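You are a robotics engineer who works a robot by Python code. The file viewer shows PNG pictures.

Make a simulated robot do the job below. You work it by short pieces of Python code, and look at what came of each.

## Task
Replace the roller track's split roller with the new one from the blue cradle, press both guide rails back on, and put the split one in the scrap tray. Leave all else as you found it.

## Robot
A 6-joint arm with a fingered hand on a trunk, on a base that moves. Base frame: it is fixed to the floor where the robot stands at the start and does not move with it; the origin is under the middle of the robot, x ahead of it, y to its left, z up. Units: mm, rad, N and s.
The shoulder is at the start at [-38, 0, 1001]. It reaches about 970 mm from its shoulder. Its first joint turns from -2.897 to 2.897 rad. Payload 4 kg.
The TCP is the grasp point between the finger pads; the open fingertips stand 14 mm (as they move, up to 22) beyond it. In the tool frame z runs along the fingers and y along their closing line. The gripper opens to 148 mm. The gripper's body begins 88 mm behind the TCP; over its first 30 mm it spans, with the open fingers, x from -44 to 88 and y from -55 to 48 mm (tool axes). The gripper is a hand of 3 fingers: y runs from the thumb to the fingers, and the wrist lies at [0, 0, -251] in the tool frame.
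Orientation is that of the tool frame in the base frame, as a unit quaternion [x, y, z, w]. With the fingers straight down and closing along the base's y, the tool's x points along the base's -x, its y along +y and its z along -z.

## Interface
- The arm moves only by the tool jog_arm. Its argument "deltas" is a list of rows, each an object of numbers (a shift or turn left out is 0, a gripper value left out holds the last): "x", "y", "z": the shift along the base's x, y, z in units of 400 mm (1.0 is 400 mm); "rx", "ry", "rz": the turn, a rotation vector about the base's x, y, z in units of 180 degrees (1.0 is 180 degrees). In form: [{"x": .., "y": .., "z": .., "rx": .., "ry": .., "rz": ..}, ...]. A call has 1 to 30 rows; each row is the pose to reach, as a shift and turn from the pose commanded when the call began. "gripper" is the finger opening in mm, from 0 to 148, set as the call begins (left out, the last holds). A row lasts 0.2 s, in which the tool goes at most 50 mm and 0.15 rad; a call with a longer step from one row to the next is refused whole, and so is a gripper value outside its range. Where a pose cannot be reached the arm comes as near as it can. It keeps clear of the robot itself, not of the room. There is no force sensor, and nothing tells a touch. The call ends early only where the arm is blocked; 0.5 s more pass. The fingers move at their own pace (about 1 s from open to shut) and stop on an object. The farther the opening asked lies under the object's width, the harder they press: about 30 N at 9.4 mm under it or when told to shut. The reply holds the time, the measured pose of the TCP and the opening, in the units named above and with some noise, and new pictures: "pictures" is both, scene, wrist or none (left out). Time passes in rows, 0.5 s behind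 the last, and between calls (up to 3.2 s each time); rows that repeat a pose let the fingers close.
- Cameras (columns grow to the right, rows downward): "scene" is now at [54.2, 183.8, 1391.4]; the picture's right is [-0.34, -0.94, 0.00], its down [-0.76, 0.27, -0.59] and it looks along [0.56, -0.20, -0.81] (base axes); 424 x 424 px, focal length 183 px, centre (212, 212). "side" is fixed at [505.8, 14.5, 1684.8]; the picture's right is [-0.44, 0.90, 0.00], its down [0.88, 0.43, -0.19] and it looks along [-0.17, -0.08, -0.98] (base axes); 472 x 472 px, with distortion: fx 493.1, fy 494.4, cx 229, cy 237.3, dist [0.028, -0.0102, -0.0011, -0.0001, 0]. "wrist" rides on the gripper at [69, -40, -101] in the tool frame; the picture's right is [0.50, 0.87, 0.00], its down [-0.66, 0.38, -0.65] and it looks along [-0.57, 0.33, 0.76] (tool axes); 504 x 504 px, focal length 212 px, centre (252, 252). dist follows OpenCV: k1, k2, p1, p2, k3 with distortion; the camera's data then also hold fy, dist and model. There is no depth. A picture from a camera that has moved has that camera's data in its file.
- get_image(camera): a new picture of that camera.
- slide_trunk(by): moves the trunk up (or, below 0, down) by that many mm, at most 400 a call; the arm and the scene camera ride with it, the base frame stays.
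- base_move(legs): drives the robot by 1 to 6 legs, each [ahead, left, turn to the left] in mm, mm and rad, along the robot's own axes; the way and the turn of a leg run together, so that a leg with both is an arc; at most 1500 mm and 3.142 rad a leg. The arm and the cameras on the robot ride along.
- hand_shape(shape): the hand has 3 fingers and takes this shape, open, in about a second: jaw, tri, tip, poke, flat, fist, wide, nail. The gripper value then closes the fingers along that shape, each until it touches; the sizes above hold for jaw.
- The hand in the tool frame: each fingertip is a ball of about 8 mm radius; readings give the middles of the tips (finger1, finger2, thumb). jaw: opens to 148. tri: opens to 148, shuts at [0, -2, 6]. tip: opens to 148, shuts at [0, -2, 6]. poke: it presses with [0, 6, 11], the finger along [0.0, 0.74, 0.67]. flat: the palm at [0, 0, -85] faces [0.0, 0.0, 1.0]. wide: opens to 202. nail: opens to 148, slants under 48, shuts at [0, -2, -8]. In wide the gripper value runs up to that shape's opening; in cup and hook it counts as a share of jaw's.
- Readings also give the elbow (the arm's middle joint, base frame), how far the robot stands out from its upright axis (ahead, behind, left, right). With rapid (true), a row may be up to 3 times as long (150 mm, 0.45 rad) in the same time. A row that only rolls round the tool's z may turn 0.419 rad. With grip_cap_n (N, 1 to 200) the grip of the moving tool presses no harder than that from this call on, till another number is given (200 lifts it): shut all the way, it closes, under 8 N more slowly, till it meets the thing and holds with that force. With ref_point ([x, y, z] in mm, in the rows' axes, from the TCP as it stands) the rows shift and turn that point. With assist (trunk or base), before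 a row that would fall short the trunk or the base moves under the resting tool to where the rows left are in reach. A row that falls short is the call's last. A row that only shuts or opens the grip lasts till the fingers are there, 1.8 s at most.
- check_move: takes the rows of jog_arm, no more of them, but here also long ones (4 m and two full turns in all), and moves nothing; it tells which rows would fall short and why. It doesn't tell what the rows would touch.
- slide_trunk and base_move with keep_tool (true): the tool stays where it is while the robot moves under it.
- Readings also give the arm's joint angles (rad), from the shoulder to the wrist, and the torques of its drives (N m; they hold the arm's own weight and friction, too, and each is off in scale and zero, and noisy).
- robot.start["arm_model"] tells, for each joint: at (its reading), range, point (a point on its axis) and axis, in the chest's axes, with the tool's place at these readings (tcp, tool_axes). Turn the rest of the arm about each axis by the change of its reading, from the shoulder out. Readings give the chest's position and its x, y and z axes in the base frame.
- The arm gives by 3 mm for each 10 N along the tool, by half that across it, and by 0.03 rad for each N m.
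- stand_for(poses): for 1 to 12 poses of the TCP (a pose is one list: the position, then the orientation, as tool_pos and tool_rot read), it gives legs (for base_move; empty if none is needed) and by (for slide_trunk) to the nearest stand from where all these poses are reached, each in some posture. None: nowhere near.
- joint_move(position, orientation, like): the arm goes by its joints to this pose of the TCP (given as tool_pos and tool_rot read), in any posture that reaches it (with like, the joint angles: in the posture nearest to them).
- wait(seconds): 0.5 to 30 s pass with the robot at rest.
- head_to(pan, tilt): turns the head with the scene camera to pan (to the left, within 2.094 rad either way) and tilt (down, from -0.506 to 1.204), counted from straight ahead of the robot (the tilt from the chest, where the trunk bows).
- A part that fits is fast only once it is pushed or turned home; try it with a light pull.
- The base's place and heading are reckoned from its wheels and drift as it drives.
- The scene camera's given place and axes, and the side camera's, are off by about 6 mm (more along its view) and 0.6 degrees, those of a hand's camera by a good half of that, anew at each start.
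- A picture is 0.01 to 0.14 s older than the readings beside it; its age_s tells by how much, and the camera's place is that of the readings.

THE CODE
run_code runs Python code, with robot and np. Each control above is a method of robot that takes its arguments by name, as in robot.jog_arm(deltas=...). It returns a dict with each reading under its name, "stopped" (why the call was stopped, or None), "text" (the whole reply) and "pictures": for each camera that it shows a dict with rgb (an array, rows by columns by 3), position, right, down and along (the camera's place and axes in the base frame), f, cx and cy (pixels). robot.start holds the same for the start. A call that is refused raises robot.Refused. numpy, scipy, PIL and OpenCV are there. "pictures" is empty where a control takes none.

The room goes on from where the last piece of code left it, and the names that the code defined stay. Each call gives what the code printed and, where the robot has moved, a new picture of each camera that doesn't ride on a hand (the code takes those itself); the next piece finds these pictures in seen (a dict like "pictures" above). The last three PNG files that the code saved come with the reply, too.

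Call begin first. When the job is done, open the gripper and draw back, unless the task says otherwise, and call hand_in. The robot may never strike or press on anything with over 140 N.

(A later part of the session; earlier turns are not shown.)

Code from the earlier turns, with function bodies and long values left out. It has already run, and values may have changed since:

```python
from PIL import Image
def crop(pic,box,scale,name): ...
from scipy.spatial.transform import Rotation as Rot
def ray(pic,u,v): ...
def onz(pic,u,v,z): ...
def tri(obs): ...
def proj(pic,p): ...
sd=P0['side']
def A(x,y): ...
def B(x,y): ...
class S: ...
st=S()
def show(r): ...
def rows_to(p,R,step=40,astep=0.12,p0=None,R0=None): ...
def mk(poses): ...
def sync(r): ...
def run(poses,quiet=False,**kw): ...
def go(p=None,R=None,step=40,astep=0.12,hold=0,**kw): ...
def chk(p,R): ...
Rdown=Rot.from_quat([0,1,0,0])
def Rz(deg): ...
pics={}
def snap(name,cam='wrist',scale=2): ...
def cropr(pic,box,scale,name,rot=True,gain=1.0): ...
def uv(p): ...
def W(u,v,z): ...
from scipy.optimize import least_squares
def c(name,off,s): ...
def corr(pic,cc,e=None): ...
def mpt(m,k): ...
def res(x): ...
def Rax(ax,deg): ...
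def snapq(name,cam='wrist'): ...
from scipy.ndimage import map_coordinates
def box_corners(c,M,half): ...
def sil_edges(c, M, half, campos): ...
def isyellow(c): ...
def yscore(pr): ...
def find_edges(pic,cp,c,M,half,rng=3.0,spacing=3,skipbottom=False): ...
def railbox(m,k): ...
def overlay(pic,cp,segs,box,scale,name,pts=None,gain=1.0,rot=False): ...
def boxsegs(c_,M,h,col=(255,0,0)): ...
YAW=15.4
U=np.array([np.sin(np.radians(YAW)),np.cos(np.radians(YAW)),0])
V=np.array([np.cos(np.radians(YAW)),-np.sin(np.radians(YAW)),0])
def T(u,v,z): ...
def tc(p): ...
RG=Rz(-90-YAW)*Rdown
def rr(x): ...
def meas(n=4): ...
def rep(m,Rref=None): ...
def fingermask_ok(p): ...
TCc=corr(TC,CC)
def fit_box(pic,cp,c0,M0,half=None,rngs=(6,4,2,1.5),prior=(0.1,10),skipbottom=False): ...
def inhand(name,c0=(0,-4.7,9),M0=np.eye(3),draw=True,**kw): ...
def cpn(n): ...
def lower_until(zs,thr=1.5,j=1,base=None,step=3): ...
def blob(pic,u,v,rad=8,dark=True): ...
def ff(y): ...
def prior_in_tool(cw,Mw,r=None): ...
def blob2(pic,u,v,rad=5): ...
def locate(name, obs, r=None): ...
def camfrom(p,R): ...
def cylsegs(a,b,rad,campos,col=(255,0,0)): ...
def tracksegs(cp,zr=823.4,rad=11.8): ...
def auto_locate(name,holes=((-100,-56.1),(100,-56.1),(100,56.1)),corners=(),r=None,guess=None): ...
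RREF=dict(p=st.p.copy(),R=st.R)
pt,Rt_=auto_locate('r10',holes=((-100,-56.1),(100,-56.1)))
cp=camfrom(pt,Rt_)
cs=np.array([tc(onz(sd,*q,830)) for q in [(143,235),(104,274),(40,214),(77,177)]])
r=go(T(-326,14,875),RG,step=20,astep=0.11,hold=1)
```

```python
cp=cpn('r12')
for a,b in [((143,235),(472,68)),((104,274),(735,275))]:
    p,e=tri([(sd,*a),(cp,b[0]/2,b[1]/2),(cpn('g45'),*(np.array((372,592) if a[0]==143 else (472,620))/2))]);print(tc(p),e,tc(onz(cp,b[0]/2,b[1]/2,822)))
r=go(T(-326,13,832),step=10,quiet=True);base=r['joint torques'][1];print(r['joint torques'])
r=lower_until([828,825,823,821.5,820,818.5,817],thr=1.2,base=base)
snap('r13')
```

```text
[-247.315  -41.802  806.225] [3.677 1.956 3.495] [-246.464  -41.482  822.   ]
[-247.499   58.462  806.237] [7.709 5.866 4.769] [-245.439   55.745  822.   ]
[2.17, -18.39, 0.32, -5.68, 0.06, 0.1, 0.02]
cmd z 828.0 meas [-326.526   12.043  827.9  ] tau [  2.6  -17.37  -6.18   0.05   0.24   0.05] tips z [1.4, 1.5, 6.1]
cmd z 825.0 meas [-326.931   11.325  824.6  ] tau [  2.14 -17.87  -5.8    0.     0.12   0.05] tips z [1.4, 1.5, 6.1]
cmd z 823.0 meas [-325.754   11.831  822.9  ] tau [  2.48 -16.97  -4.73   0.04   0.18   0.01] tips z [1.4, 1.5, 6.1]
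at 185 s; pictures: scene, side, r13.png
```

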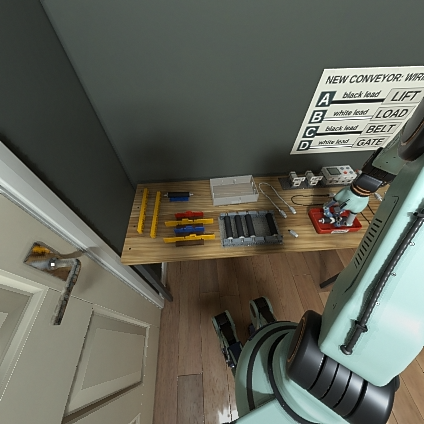

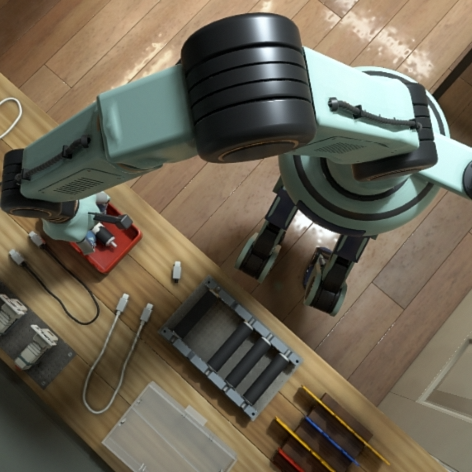

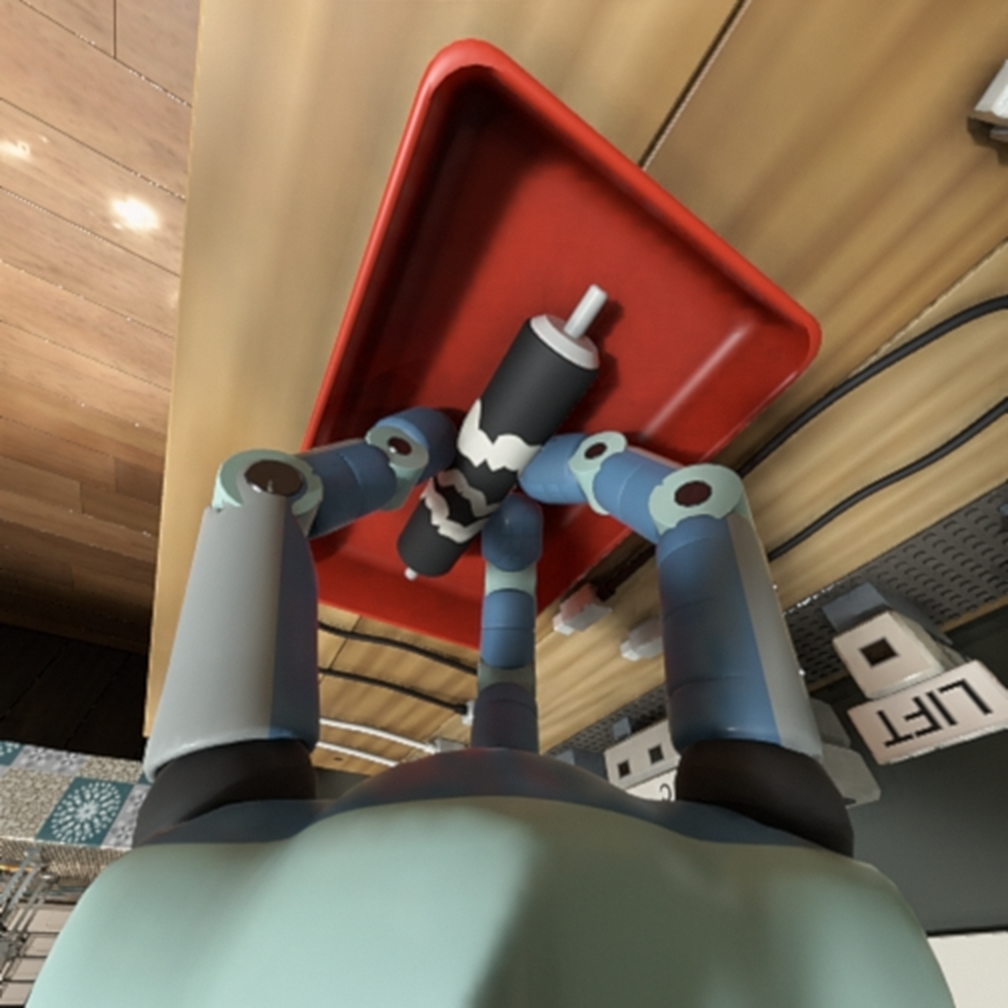

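```python
r=go(st.p+[0,0,-1],quiet=True);print(r['joint torques'],r['fingertips'])
r=go(gripper=45,hold=4,quiet=True);print(r['fingertips'],r['joint torques'])
r=go(st.p+[0,0,25],step=6,quiet=True)
r=go(st.p+[0,0,50],step=20)
snap('r14')
r=go(T(-330,-70,900),Rz(-30-YAW)*Rdown,hold=1,gripper=90)
snap('r15')
```

```text
[1.37, -15.46, 0.34, -5.16, 0.07, 0.06, 0.1] [[9.6, 11.3, 1.4], [-9.9, 11.0, 1.5], [-0.2, -23.8, 6.1]]
[[27.0, 14.8, 5.9], [-25.5, 16.0, 6.1], [0.0, -30.9, 6.1]] [2.38, -17.63, 0.19, -5.85, 0.0, 0.17, 0.08]
t 189.0 pos [453.7, -289.3, 896.0] rot [0.796, 0.606, 0.001, 0.001] gap 44.9 stopped None
t 191.2 pos [373.1, -272.6, 899.4] rot [0.387, 0.922, -0.002, 0.001] gap 90.0 stopped None
at 191 s; pictures: scene, side, r14.png, r15.png
```

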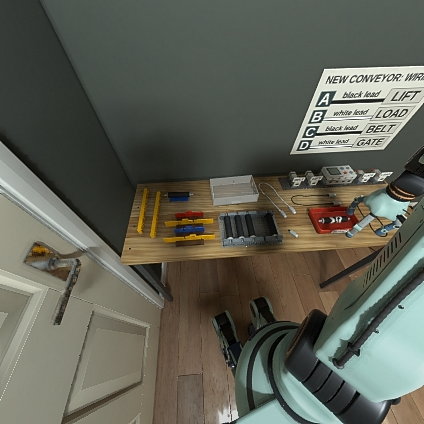

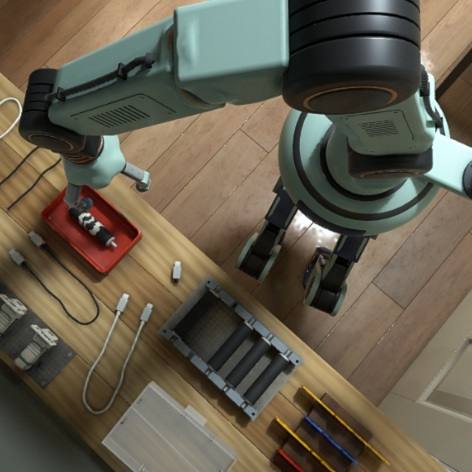

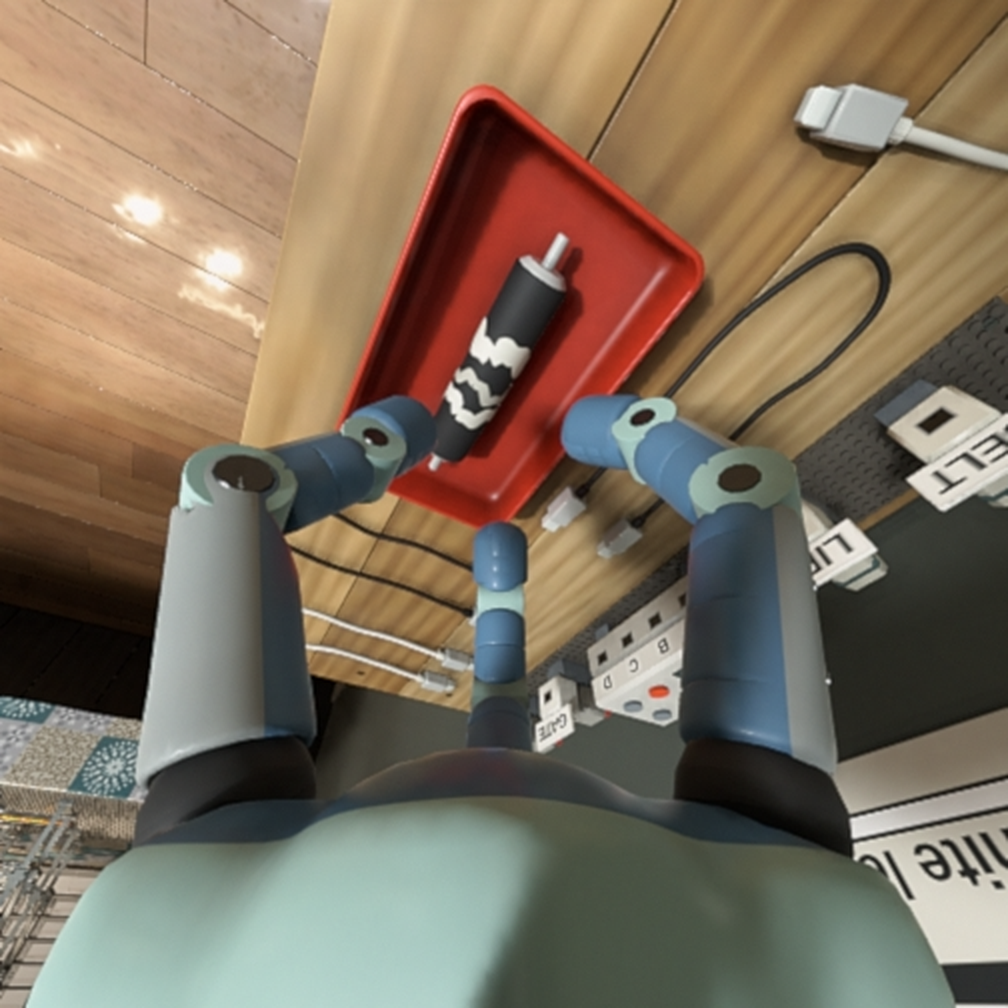

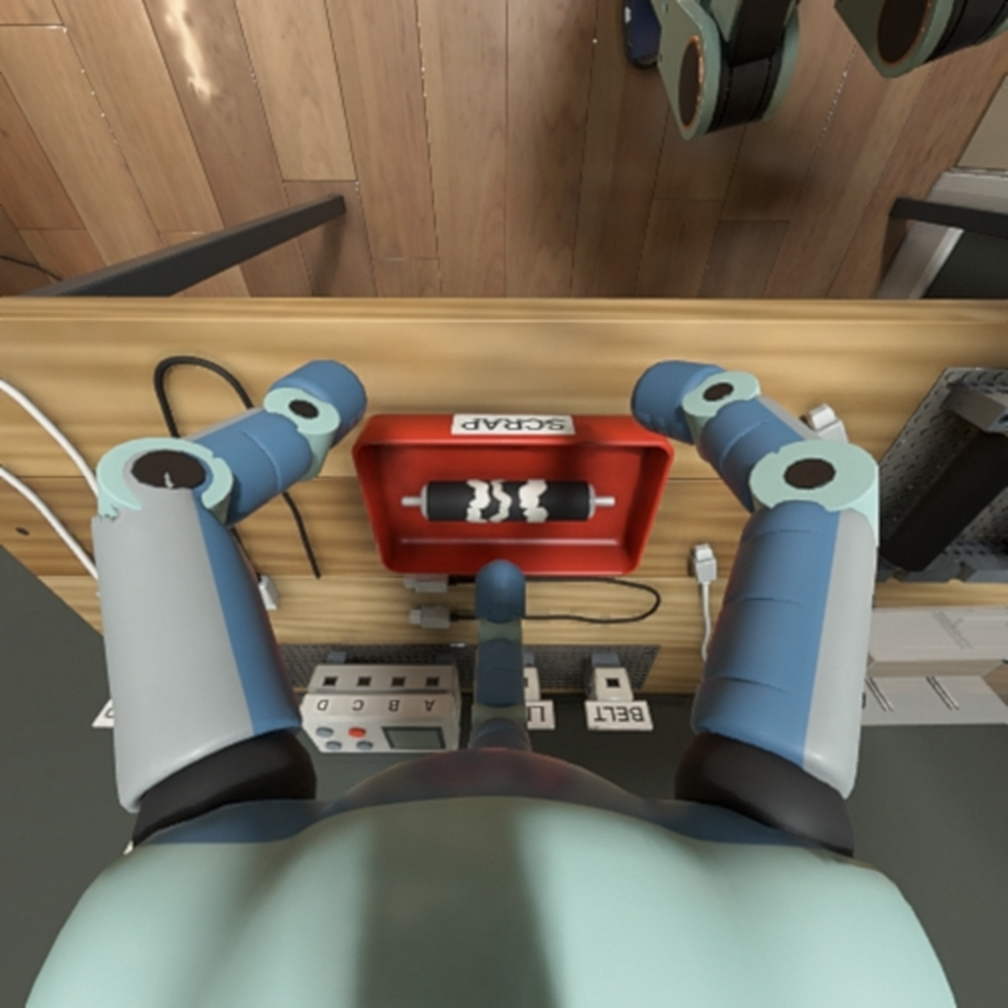

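```python
tips=[]
for nm,ob in [('axle R',[('w6',424,482),('w7',410,425),('c1',381,440),('c2',497,527)]),('axle L',[('w6',610,488),('w7',632,434),('c1',624,450),('c2',503,295)])]:
    p,e=tri([(cpn(n),x_/2,y_/2) for n,x_,y_ in ob]);print(nm,tc(p),e);tips.append(p)
NC=(tips[0]+tips[1])/2;d=uv(tips[1]-tips[0]);ang=np.degrees(np.arctan2(d[1],d[0]));print(tc(NC),d,ang)
RN=Rz(-ang)*RG
r=go(T(-250,-20,930),Rz(-30-YAW)*Rdown,quiet=True,gripper=50)
r=go(T(200,130,930),RN,quiet=True)
p=NC+6.5*V;p[2]=900
r=go(p,RN,quiet=True);p[2]=855
r=go(p,RN,step=15,hold=2)
snapq('c3');cp=cpn('c3')
ax=(tips[1]-tips[0])/np.linalg.norm(tips[1]-tips[0])
overlay(pics['c3'],cp,cylsegs(NC-46*ax,NC+46*ax,11.8,cp['position'])+cylsegs(NC-61*ax,NC+61*ax,2.4,cp['position']),(150,70,370,310),5,'a.png',gain=1.7)
```

```text
axle R [207.008 181.556 816.321] [1.12  0.333 0.48  1.115]
axle L [328.458 185.208 818.154] [0.759 0.898 0.737 0.536]
[267.733 183.382 817.238] [121.451   3.652   1.833] 1.7225868990708575
t 197.8 pos [781.6, 233.7, 853.4] rot [0.805, 0.593, 0.001, 0.001] gap 49.3 stopped None
at 198 s; pictures: scene, side, a.png
```

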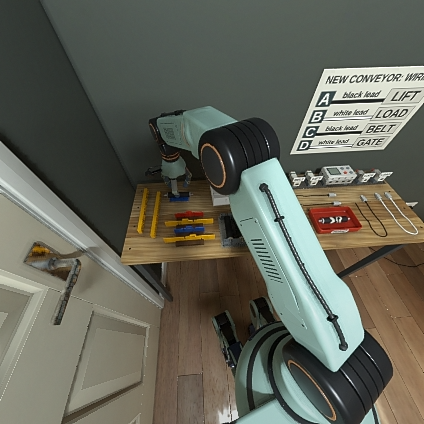

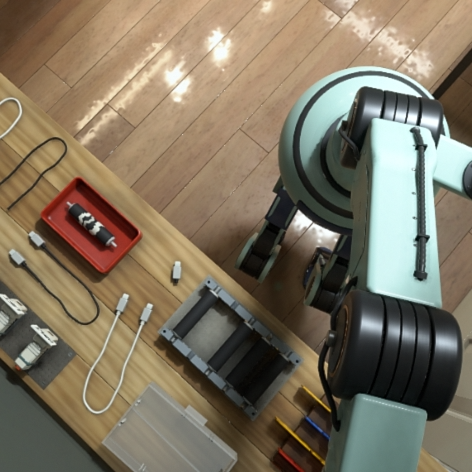

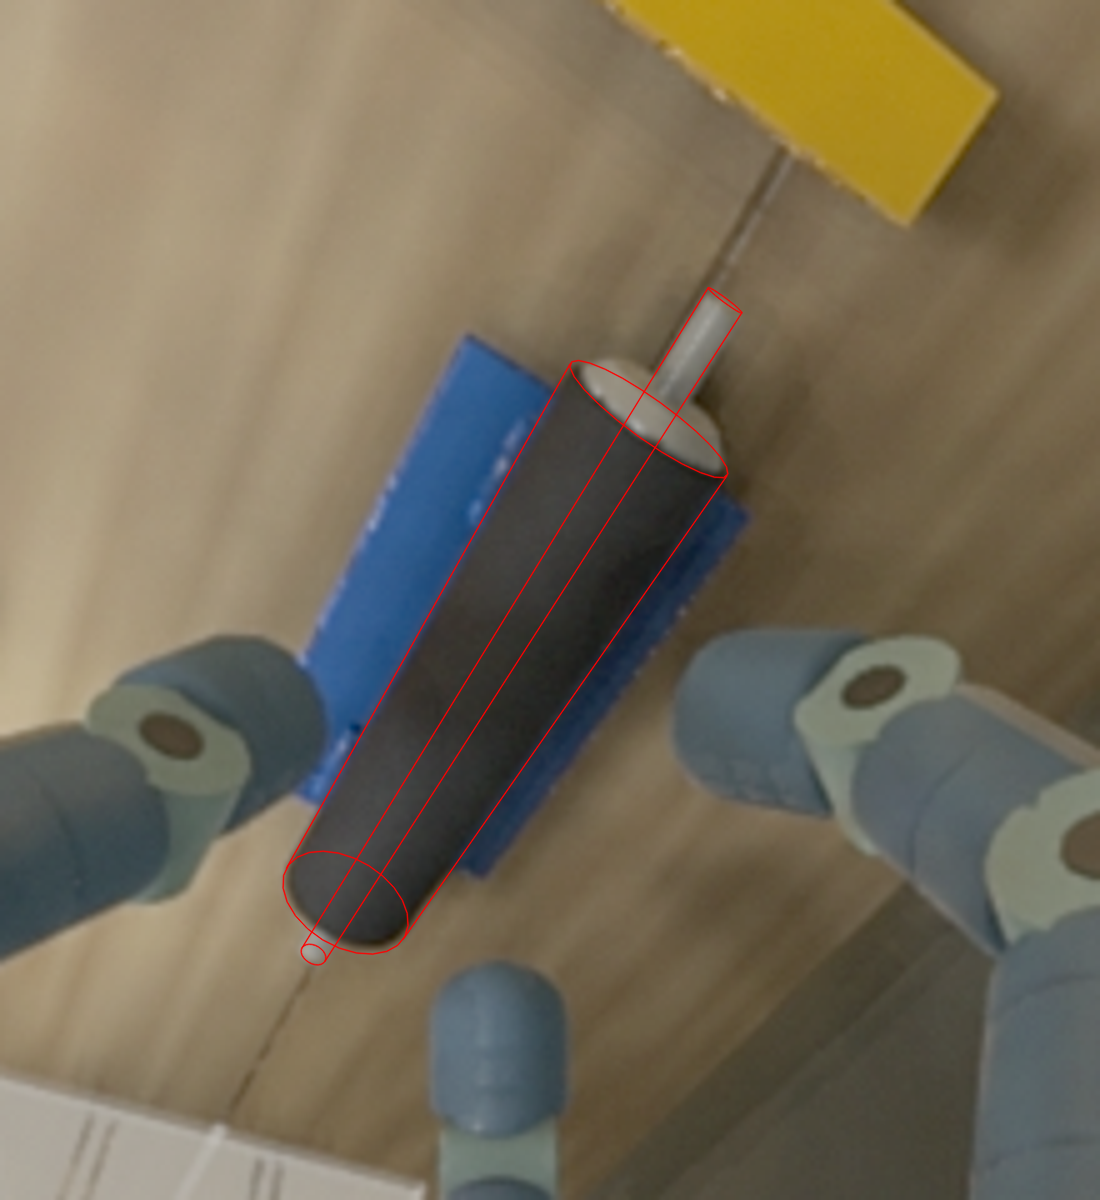

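```python
def fit_roller(name,c0,a0=(1,0,0),rngs=(4,3,2),draw=True,rad=11.8,hl=45.6):
    pic=pics[name];img=(pic['rgb'].astype(float)/255)**0.6*255;cam=TCc['position']
    def pts(y):
        c_=y[:3];ax=np.array([1,y[3],y[4]]);ax/=np.linalg.norm(ax)
        d=cam-c_;d=d-(d@ax)*ax;D=np.linalg.norm(d);e1=d/D;e2=np.cross(ax,e1);th=np.arccos(rad/D)
        ring=lambda t,s,r=rad:c_+s*ax+r*(np.cos(t)*e1+np.sin(t)*e2)
        P=[];Q=[]
        for sg in(-1,1):
            for s in list(np.arange(-43,-24,2.))+list(np.arange(22,44,1.5)): P.append(ring(sg*th,s));Q.append(ring(sg*th,s+1))
            for s in np.arange(52,59.5,1.): P.append(ring(sg*np.pi/2,s,2.4));Q.append(ring(sg*np.pi/2,s+1,2.4))
        for t in np.linspace(-1.1,1.1,15):
            for s in(-hl,hl): P.append(ring(t,s));Q.append(ring(t+.05,s))
        return proj(TCc,P),proj(TCc,Q)
    y=np.r_[c0,a0[1]/a0[0],a0[2]/a0[0]].astype(float);y0=y.copy()
    for rg in rngs:
        P,Q=pts(y);t=Q-P;t/=np.linalg.norm(t,axis=1)[:,None];N=np.stack([-t[:,1],t[:,0]],1)
        ts=np.arange(-rg-1,rg+1.01,.25);E=[];Wt=[]
        for p,n,tt in zip(P,N,t):
            q=p+ts[:,None]*n
            pr=np.mean([np.stack([map_coordinates(img[...,k],[q[:,1]-.5+o*tt[1],q[:,0]-.5+o*tt[0]],order=1) for k in range(3)],1) for o in(-1,0,1)],0)
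            g=np.linalg.norm(pr[4:]-pr[:-4],axis=1);i=int(np.argmax(g));w=np.clip(g[max(0,i-4):i+5]-0.6*g[i],0,None)
            E.append(p+n*((w*ts[2:-2][max(0,i-4):i+5]).sum()/max(w.sum(),1e-9)));Wt.append(min(1,g[i]/25)**2)
        E=np.array(E);Wt=np.array(Wt)
        s=least_squares(lambda y:np.r_[((pts(y)[0]-E)*N).sum(1)*Wt/0.4,(y[:3]-y0[:3])/5,(y[3:]-y0[3:])/0.05],y,loss='cauchy',x_scale='jac');y=s.x
    print(name,'roller in tool',y[:3],'slope y,z mrad',y[3:]*1000,'res %.2f'%(np.median(np.abs(s.fun[:-5]))*.4),'sd',np.sqrt(np.diag(np.linalg.inv(s.jac.T@s.jac))))
    c_=y[:3];ax=np.array([1,y[3],y[4]]);ax/=np.linalg.norm(ax)
    if draw: overlay(pic,TCc,cylsegs(c_-hl*ax,c_+hl*ax,rad,cam)+cylsegs(c_-61*ax,c_+61*ax,2.4,cam),(150,90,370,330),5,name+'.png',gain=1.7,pts=E[Wt>.5])
    return dict(c=c_,ax=ax)
q=fit_roller('r4',(0,-6.8,7.3),draw=False)
q=fit_roller('r12',(0,-6,8.5),draw=False)
q=fit_roller('c3',(0,-6.5,36.5),draw=False)
p=st.p.copy();p[2]+=-(q['c'][2]-7.5)
r=go(p,step=7,hold=2);print(r['joint torques'])
snapq('c4');q=fit_roller('c4',(q['c'][0],q['c'][1],7.5))
```

```text
r4 roller in tool [ 1.035 -7.665  6.289] slope y,z mrad [ -7.534 -18.674] res 0.24 sd [0.38  0.213 0.616 0.003 0.008]
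r12 roller in tool [ 0.379 -6.787  8.162] slope y,z mrad [-1.003 21.43 ] res 0.18 sd [0.206 0.103 0.346 0.002 0.005]
c3 roller in tool [ 2.294 -5.806 37.107] slope y,z mrad [  1.469 -11.912] res 0.16 sd [0.624 0.326 1.305 0.005 0.018]
t 199.2 pos [781.4, 234.8, 824.6] rot [0.805, 0.593, 0.001, 0.001] gap 49.3 stopped None
[-1.43, -24.62, 0.28, -6.8, 0.05, 0.13, 0.06]
c4 roller in tool [ 2.856 -6.286  8.137] slope y,z mrad [ -2.135 -20.749] res 0.21 sd [0.392 0.224 0.673 0.003 0.009]
at 199 s; pictures: scene, side, c4.png
```

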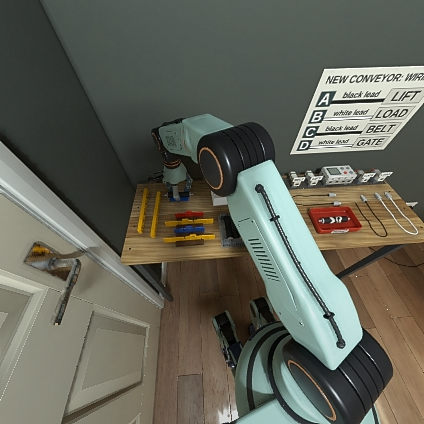

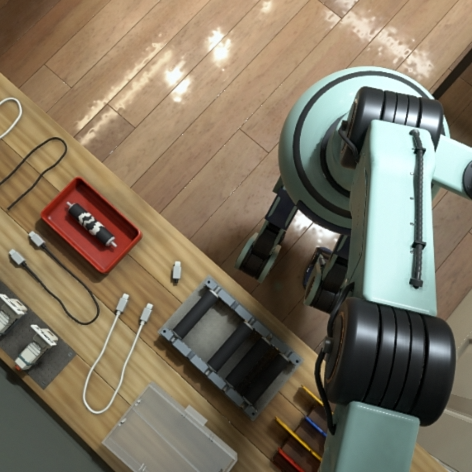

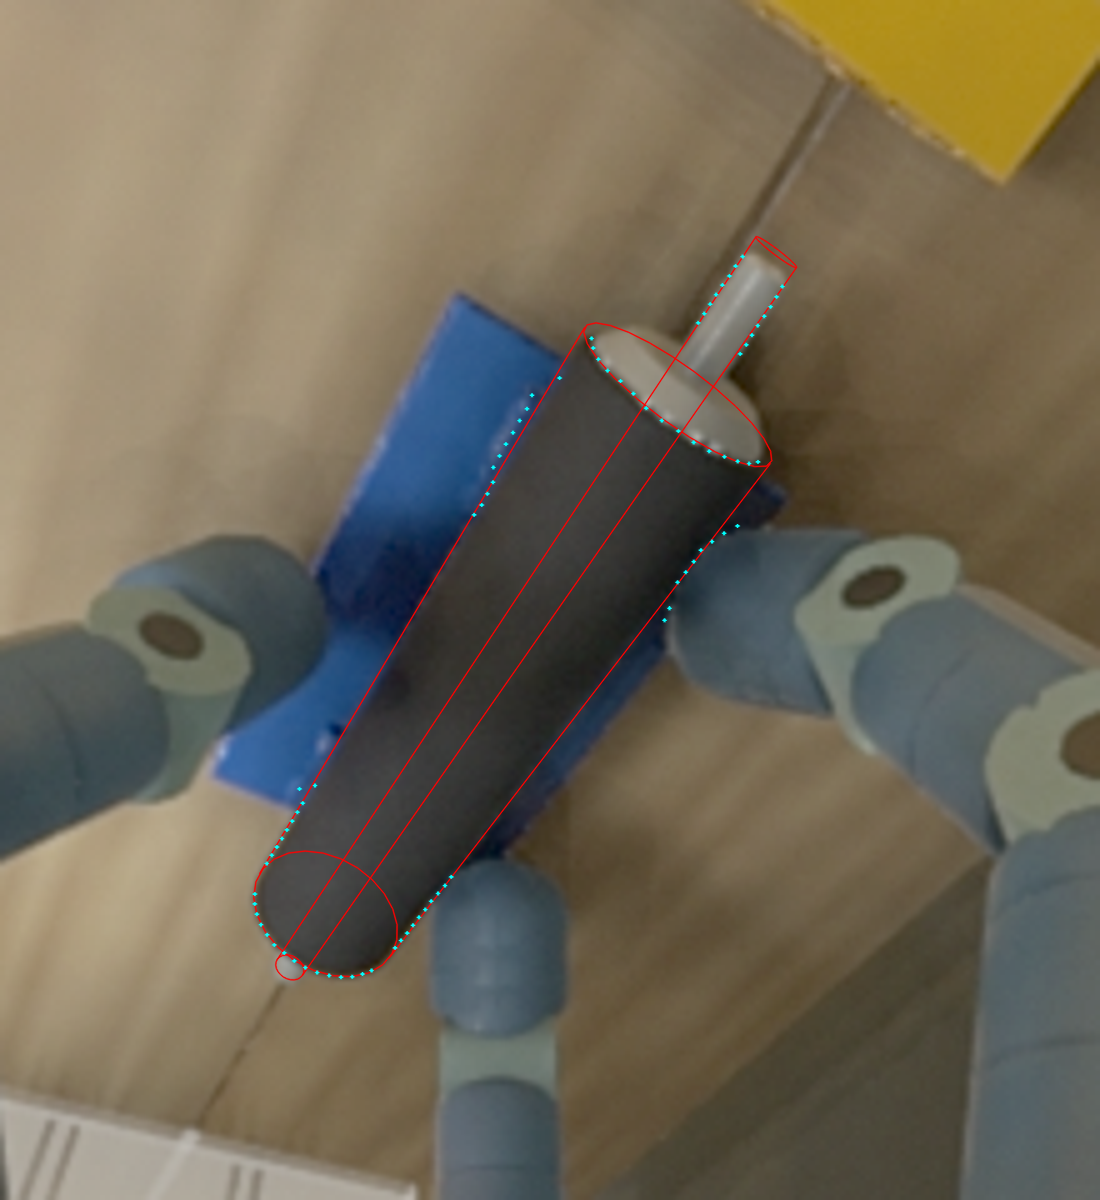

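```python
r=go(st.p+1.9*U+0.6*V+[0,0,-1.0],hold=1,quiet=True);print(r['joint torques'])
for g in (37,31,26):
    r=go(gripper=g,hold=2,quiet=True);print(g,r['finger_gap'],r['fingertips'],r['joint torques'])
snapq('c5');q=fit_roller('c5',(1,-6.8,7),draw=False)
r=go(st.p+[0,0,14],step=2.5,hold=2);print(r['fingertips'],r['joint torques'])
snapq('c6');q=fit_roller('c6',q['c'])
```

```text
[-1.42, -24.25, 0.36, -7.05, 0.04, 0.09, 0.1]
37 36.0 [[23.5, 13.2, 6.0], [-24.1, 13.7, 5.6], [-0.4, -26.8, 5.8]] [-1.42, -24.05, 0.24, -6.96, 0.02, 0.14, 0.07]
31 31.1 [[15.7, 10.5, 3.7], [-16.0, 10.9, 3.8], [-0.3, -24.8, 5.7]] [-1.05, -22.99, 0.31, -6.6, 0.0, 0.21, 0.07]
26 27.3 [[7.3, 10.9, 0.7], [-6.4, 10.4, 2.1], [0.2, -23.5, 6.1]] [-1.22, -23.14, 0.28, -6.61, 0.02, 0.05, 0.06]
c5 roller in tool [-0.481 -6.738  8.626] slope y,z mrad [-7.063 -2.733] res 0.16 sd [0.415 0.215 0.674 0.003 0.009]
t 206.1 pos [782.4, 236.5, 837.8] rot [0.805, 0.593, 0.001, 0.001] gap 27.7 stopped None
[[13.4, 10.7, 3.8], [-12.7, 11.9, 3.8], [0.2, -23.5, 6.1]] [-1.2, -24.15, 0.31, -7.19, 0.06, 0.16, 0.06]
c6 roller in tool [ 0.429 -7.235  9.844] slope y,z mrad [ -7.399 -34.727] res 0.26 sd [0.274 0.16  0.446 0.002 0.006]
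at 206 s; pictures: scene, side, c6.png
```

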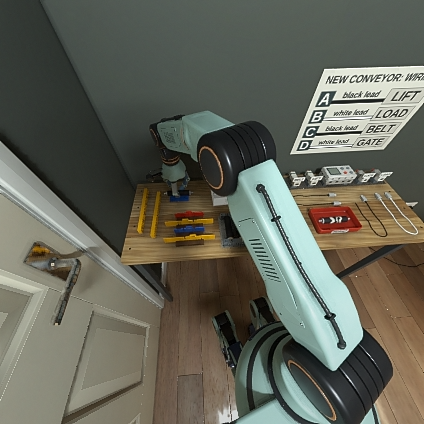

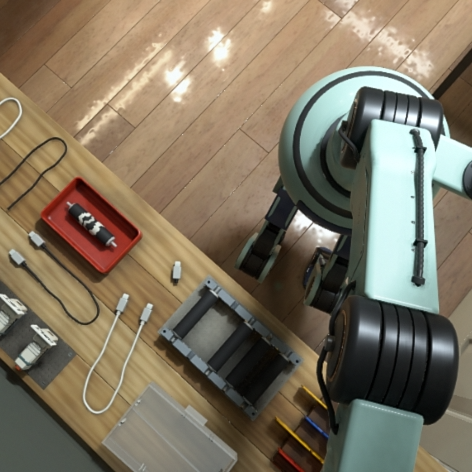

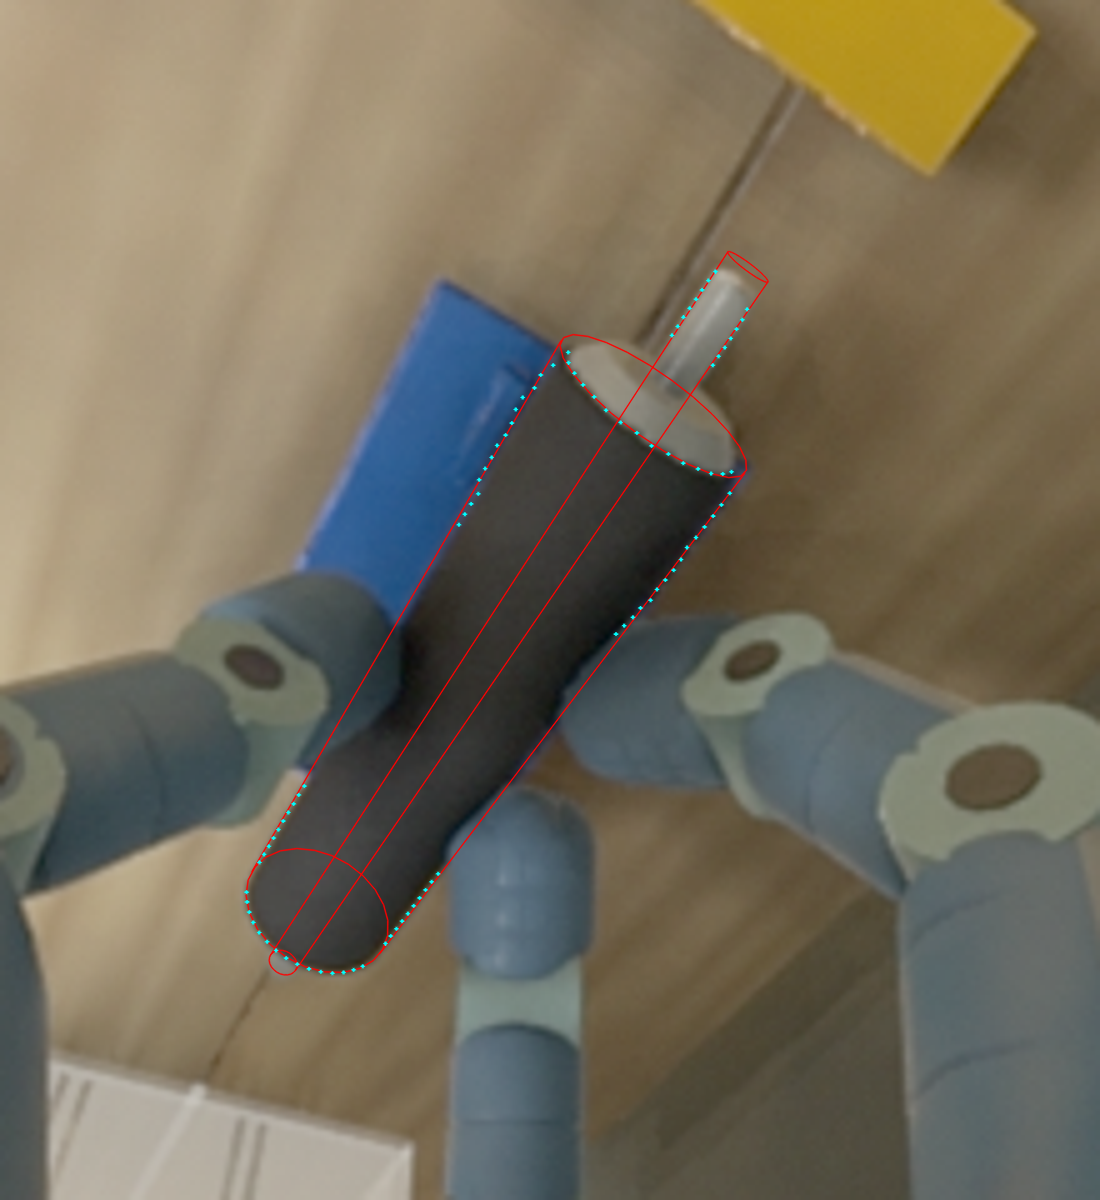

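```python
r=robot.wait(seconds=2);print(r['fingertips'])
snapq('c7');q2=fit_roller('c7',q['c'],draw=False)
if abs(q2['c'][2]-q['c'][2])<0.8:
    p=st.p.copy();p[2]=895
    r=go(p,step=8,quiet=True)
    ps=rows_to(T(200,40,895),Rz(30)*RG,step=20,astep=0.1)
    ps+=rows_to(T(-33.2,0,885),RREF['R'],step=20,astep=0.1,p0=ps[-1][0],R0=ps[-1][1])
    ps+=rows_to(RREF['p']+[0,0,28],RREF['R'],step=9,p0=ps[-1][0],R0=ps[-1][1])
    r=run(ps+[ps[-1]]*2);print(r['fingertips'])
    snapq('c8');q=fit_roller('c8',q['c'],draw=False)
    pt,Rt_=auto_locate('c8',holes=((-100,-56.1),(100,-56.1)))
    cp=camfrom(pt,Rt_)
    overlay(pics['c8'],cp,tracksegs(cp),(130,20,480,340),3.5,'a.png',gain=1.6)
    print('roller centre',tc(pt+Rt_.apply(q['c'])),'axis',uv(Rt_.apply(q['ax'])))
```

```text
[[18.2, 10.6, 5.9], [-18.8, 10.8, 6.2], [-0.1, -21.4, 6.3]]
c7 roller in tool [ 0.893 -6.223 19.888] slope y,z mrad [-11.246 -35.055] res 0.18 sd [0.767 0.357 1.235 0.006 0.02 ]
at 208 s; pictures: scene, side
```

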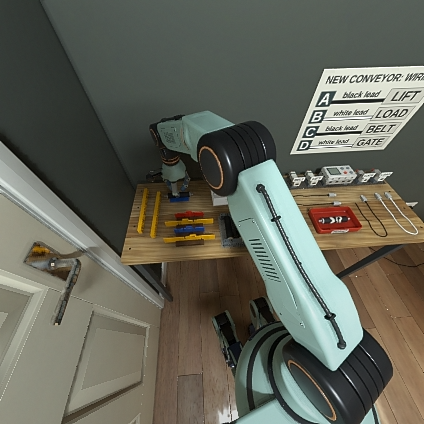

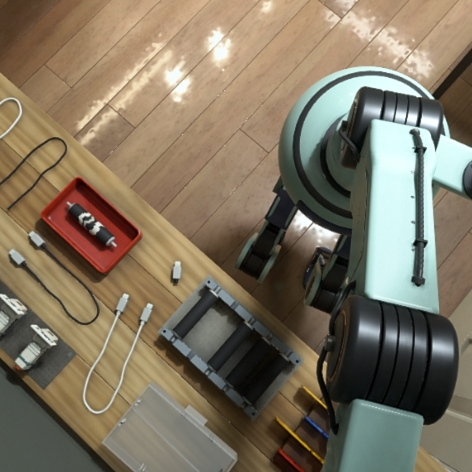

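```python
r=go(gripper=50,hold=3,quiet=True)
snapq('c9');q=fit_roller('c9',(1,-6.5,20.5))
```

```text
c9 roller in tool [ 0.223 -8.294 22.08 ] slope y,z mrad [-53.695  -5.561] res 0.19 sd [0.518 0.233 0.942 0.003 0.013]
at 210 s; pictures: scene, side, c9.png
```

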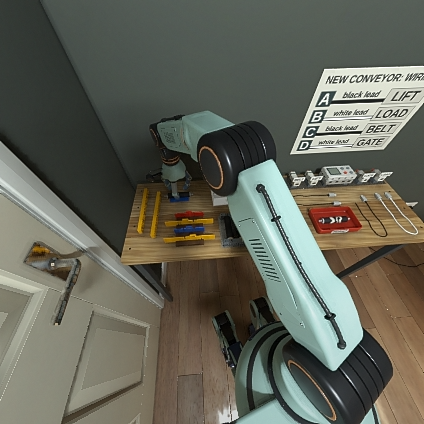

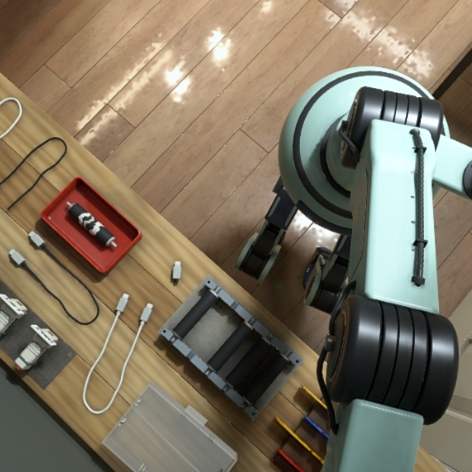

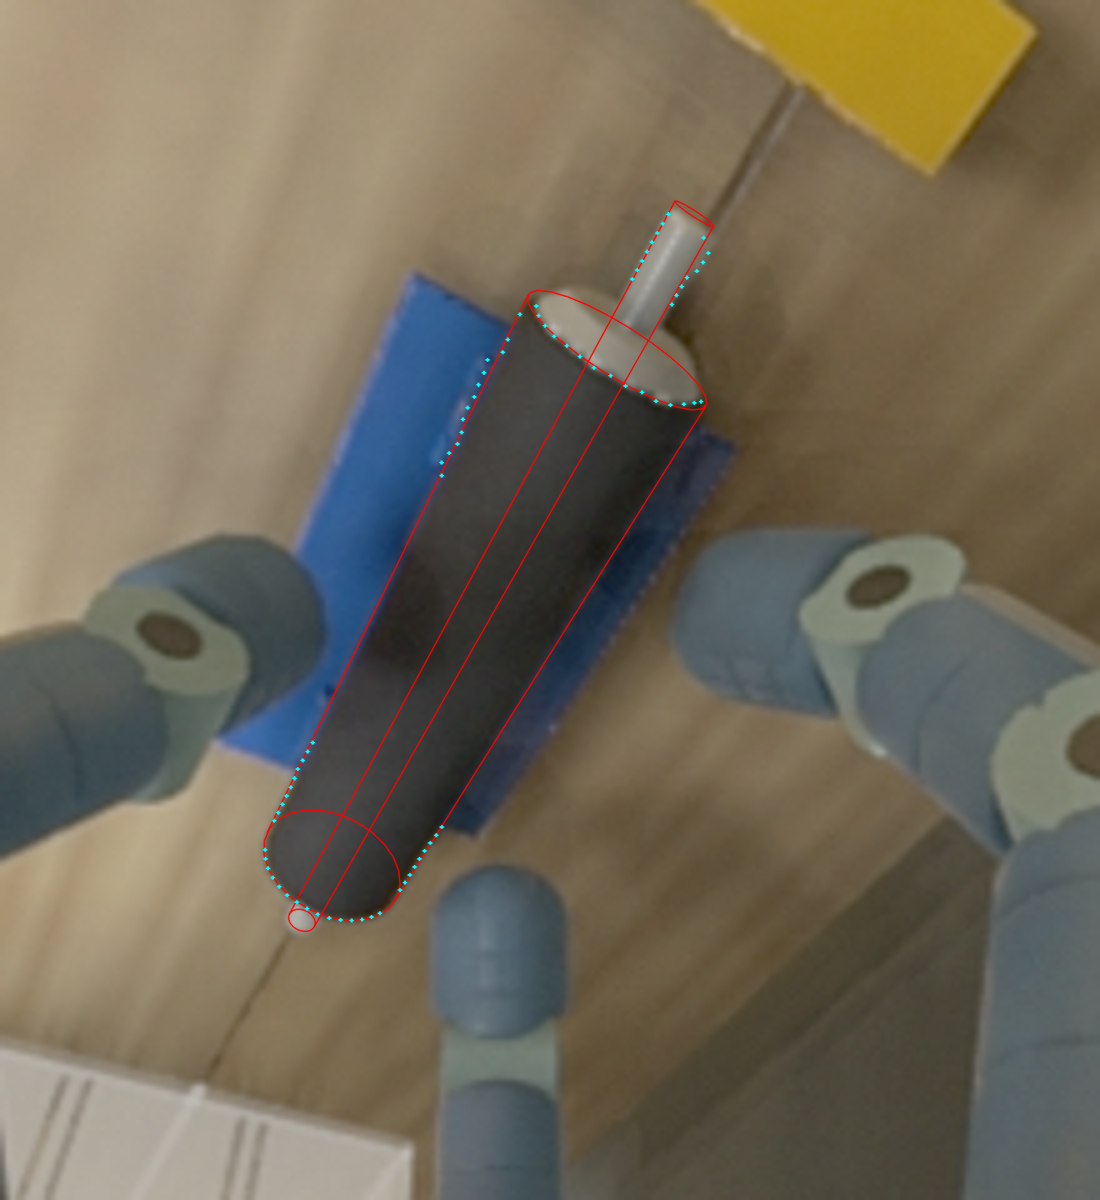

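```python
Rn=Rot.from_rotvec([0,0,0.051])*st.R
p=st.p+st.R.apply([-0.3,-1.6,0])
r=go(p,Rn,hold=1,quiet=True)
r=go(p+[0,0,-17.8],step=5,hold=2,quiet=True);print(tc(r['tool_pos']),r['joint torques'],r['fingertips'])
snapq('c10');q=fit_roller('c10',(0.5,-6.7,4.5))
```

```text
[267.469 187.401 819.   ] [-1.44, -24.63, 0.34, -6.75, 0.04, 0.08, 0.06] [[29.4, 17.0, 5.3], [-27.8, 15.9, 5.9], [0.1, -32.8, 6.0]]
c10 roller in tool [ 0.642 -7.464  3.408] slope y,z mrad [-2.106 -9.672] res 0.20 sd [0.348 0.188 0.548 0.003 0.008]
at 211 s; pictures: scene, side, c10.png
```

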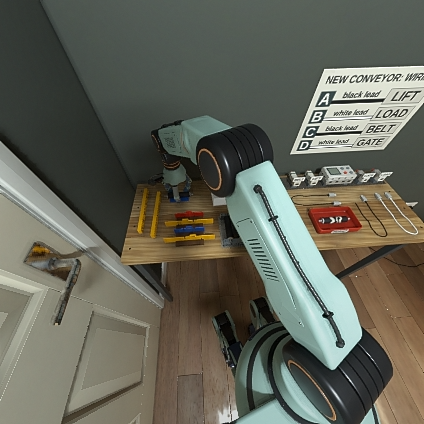

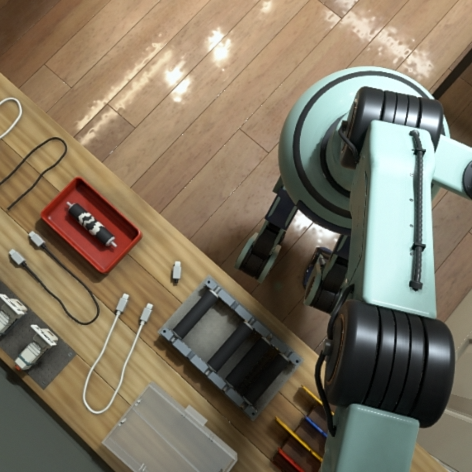

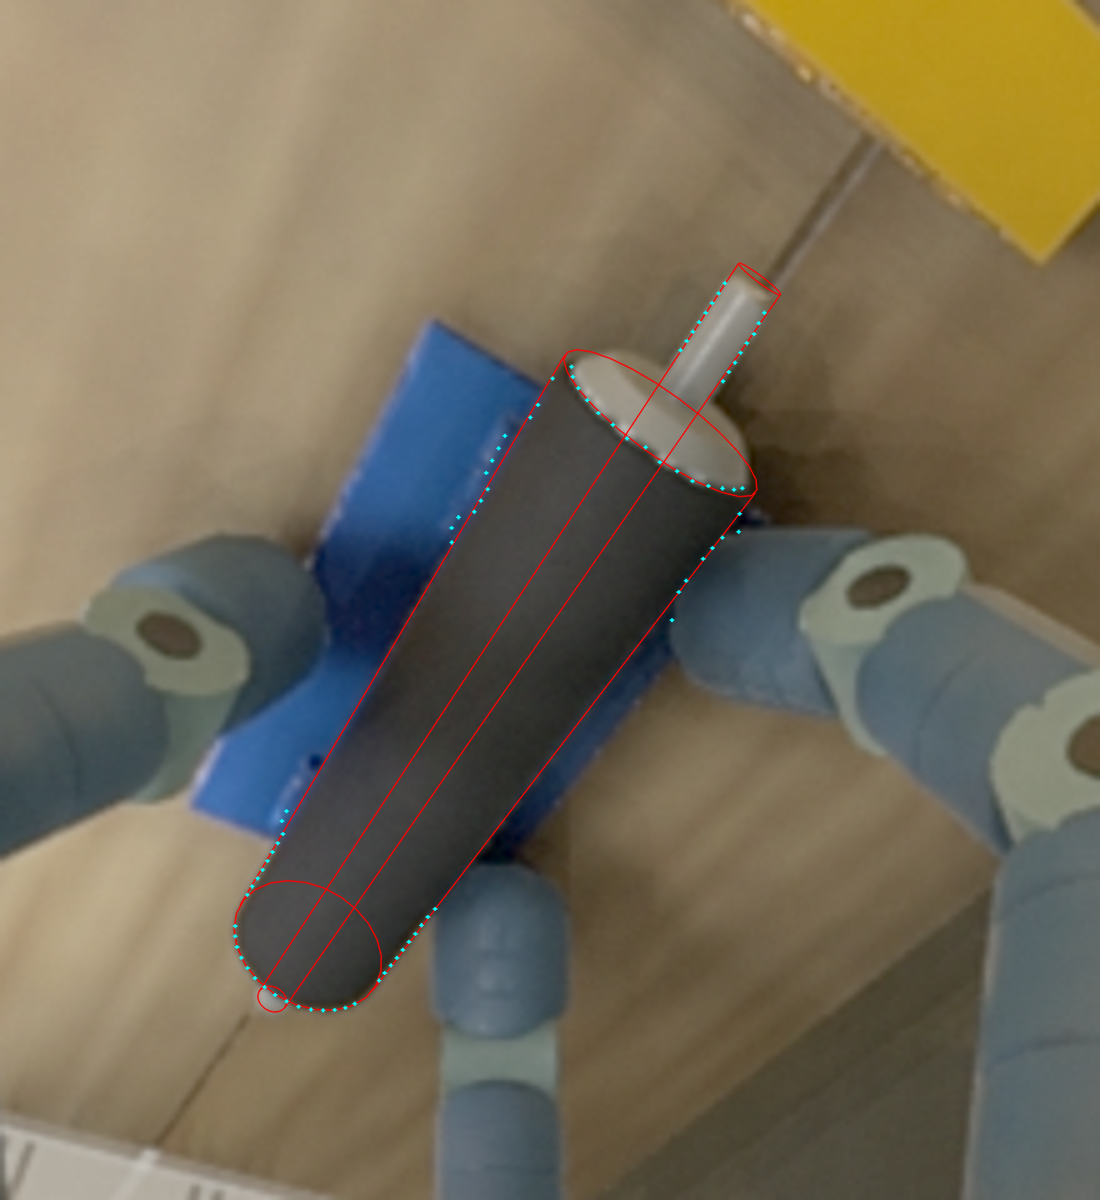

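```python
r=go(st.p-0.5*V+[0,0,0.4],quiet=True)
for g in (37,31,25):
    r=go(gripper=g,hold=2,quiet=True);print(g,r['finger_gap'],r['fingertips'],r['joint torques'])
snapq('c11');q=fit_roller('c11',(0.5,-6.8,4),draw=False)
r=go(st.p+[0,0,7],step=2,hold=1);print(r['fingertips'],r['joint torques'])
snapq('c12');q=fit_roller('c12',q['c'],draw=False)
r=robot.wait(seconds=5);print(r['fingertips'])
snapq('c13');q=fit_roller('c13',q['c'])
```

```text
37 33.3 [[17.9, 10.1, 4.3], [-17.6, 10.2, 5.4], [-0.4, -24.5, 5.0]] [-1.29, -23.85, 0.18, -6.54, 0.1, 0.13, 0.03]
31 29.7 [[12.9, 10.2, 3.2], [-12.6, 10.2, 3.1], [-0.6, -22.4, 4.8]] [-1.27, -24.31, 0.24, -7.18, 0.02, 0.15, 0.06]
25 27.0 [[7.5, 10.0, 1.0], [-6.6, 9.8, 0.7], [-0.6, -22.4, 4.8]] [-1.22, -24.26, 0.24, -7.01, 0.02, 0.17, 0.07]
c11 roller in tool [ 0.388 -5.665  2.042] slope y,z mrad [-4.478 -7.76 ] res 0.18 sd [0.374 0.209 0.581 0.003 0.008]
t 217.2 pos [781.5, 236.9, 827.2] rot [0.789, 0.615, 0.002, 0.0] gap 27.6 stopped None
[[11.9, 9.8, 2.8], [-11.9, 9.6, 3.1], [-0.2, -22.8, 5.9]] [-1.3, -24.19, 0.18, -7.06, 0.05, 0.15, 0.06]
c12 roller in tool [ 0.63  -5.815  2.739] slope y,z mrad [ 10.147 -20.394] res 0.16 sd [0.201 0.121 0.301 0.002 0.004]
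[[13.6, 11.3, 4.4], [-12.2, 10.9, 4.0], [-0.2, -22.8, 5.9]]
c13 roller in tool [ 0.75  -5.174  3.689] slope y,z mrad [  1.912 -27.63 ] res 0.16 sd [0.207 0.12  0.303 0.002 0.004]
at 222 s; pictures: scene, side, c13.png
```

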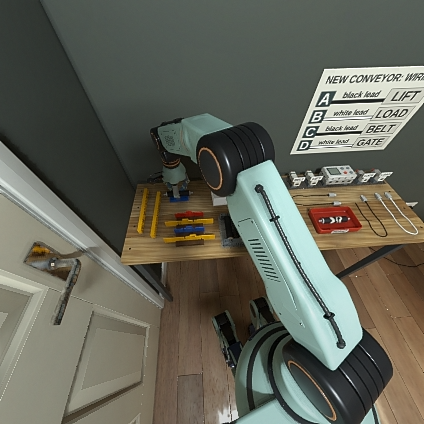

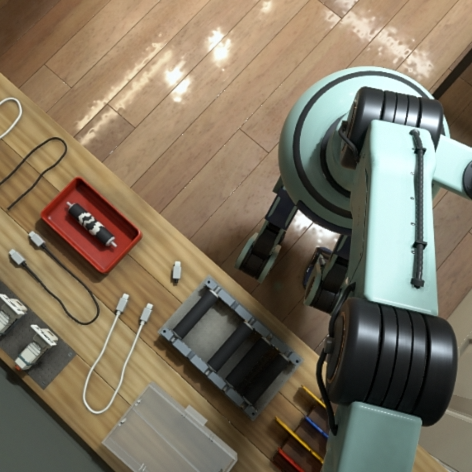

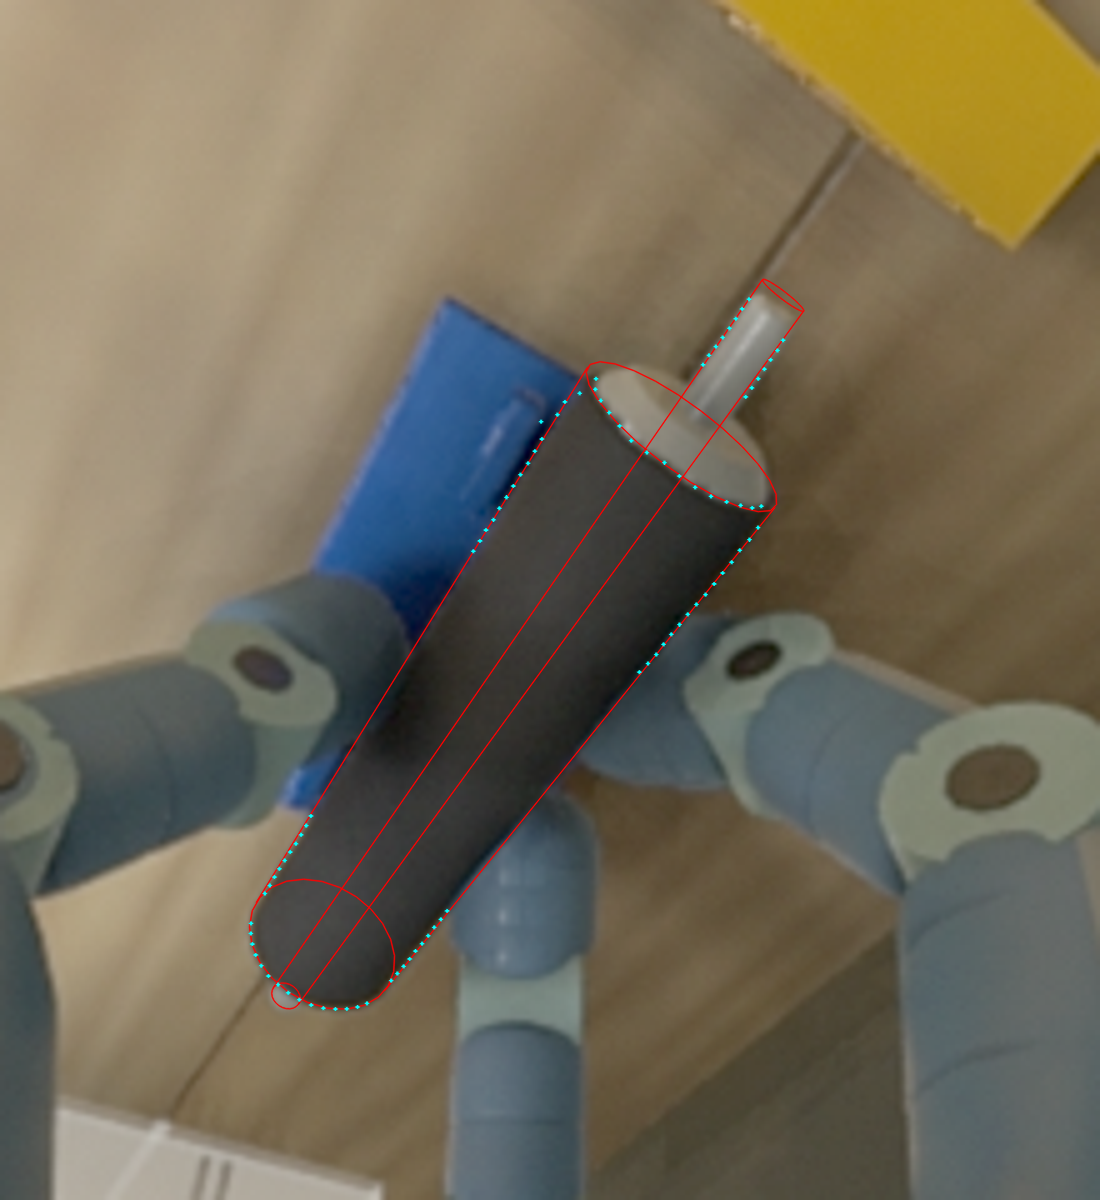

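```python
for i in range(3):
    r=robot.wait(seconds=3);print(r['fingertips'],r['finger_gap'])
    snapq('c14');q=fit_roller('c14',q['c'],draw=False)
```

```text
[[13.6, 11.3, 4.4], [-13.6, 10.6, 4.5], [-0.2, -22.8, 5.9]] 25.4
c14 roller in tool [ 0.709 -5.347  3.926] slope y,z mrad [ -2.668 -47.879] res 0.17 sd [0.213 0.126 0.311 0.002 0.004]
[[14.7, 10.9, 3.8], [-13.7, 11.4, 4.0], [-0.2, -22.8, 5.9]] 25.0
c14 roller in tool [ 0.737 -5.239  4.461] slope y,z mrad [ -8.915 -39.607] res 0.20 sd [0.25  0.15  0.381 0.002 0.005]
[[15.1, 10.6, 4.7], [-16.0, 11.4, 4.9], [0.0, -21.9, 7.9]] 25.0
c14 roller in tool [ 0.699 -5.437  4.777] slope y,z mrad [  5.791 -53.955] res 0.19 sd [0.21  0.123 0.315 0.002 0.004]
at 231 s; pictures: scene, side
```

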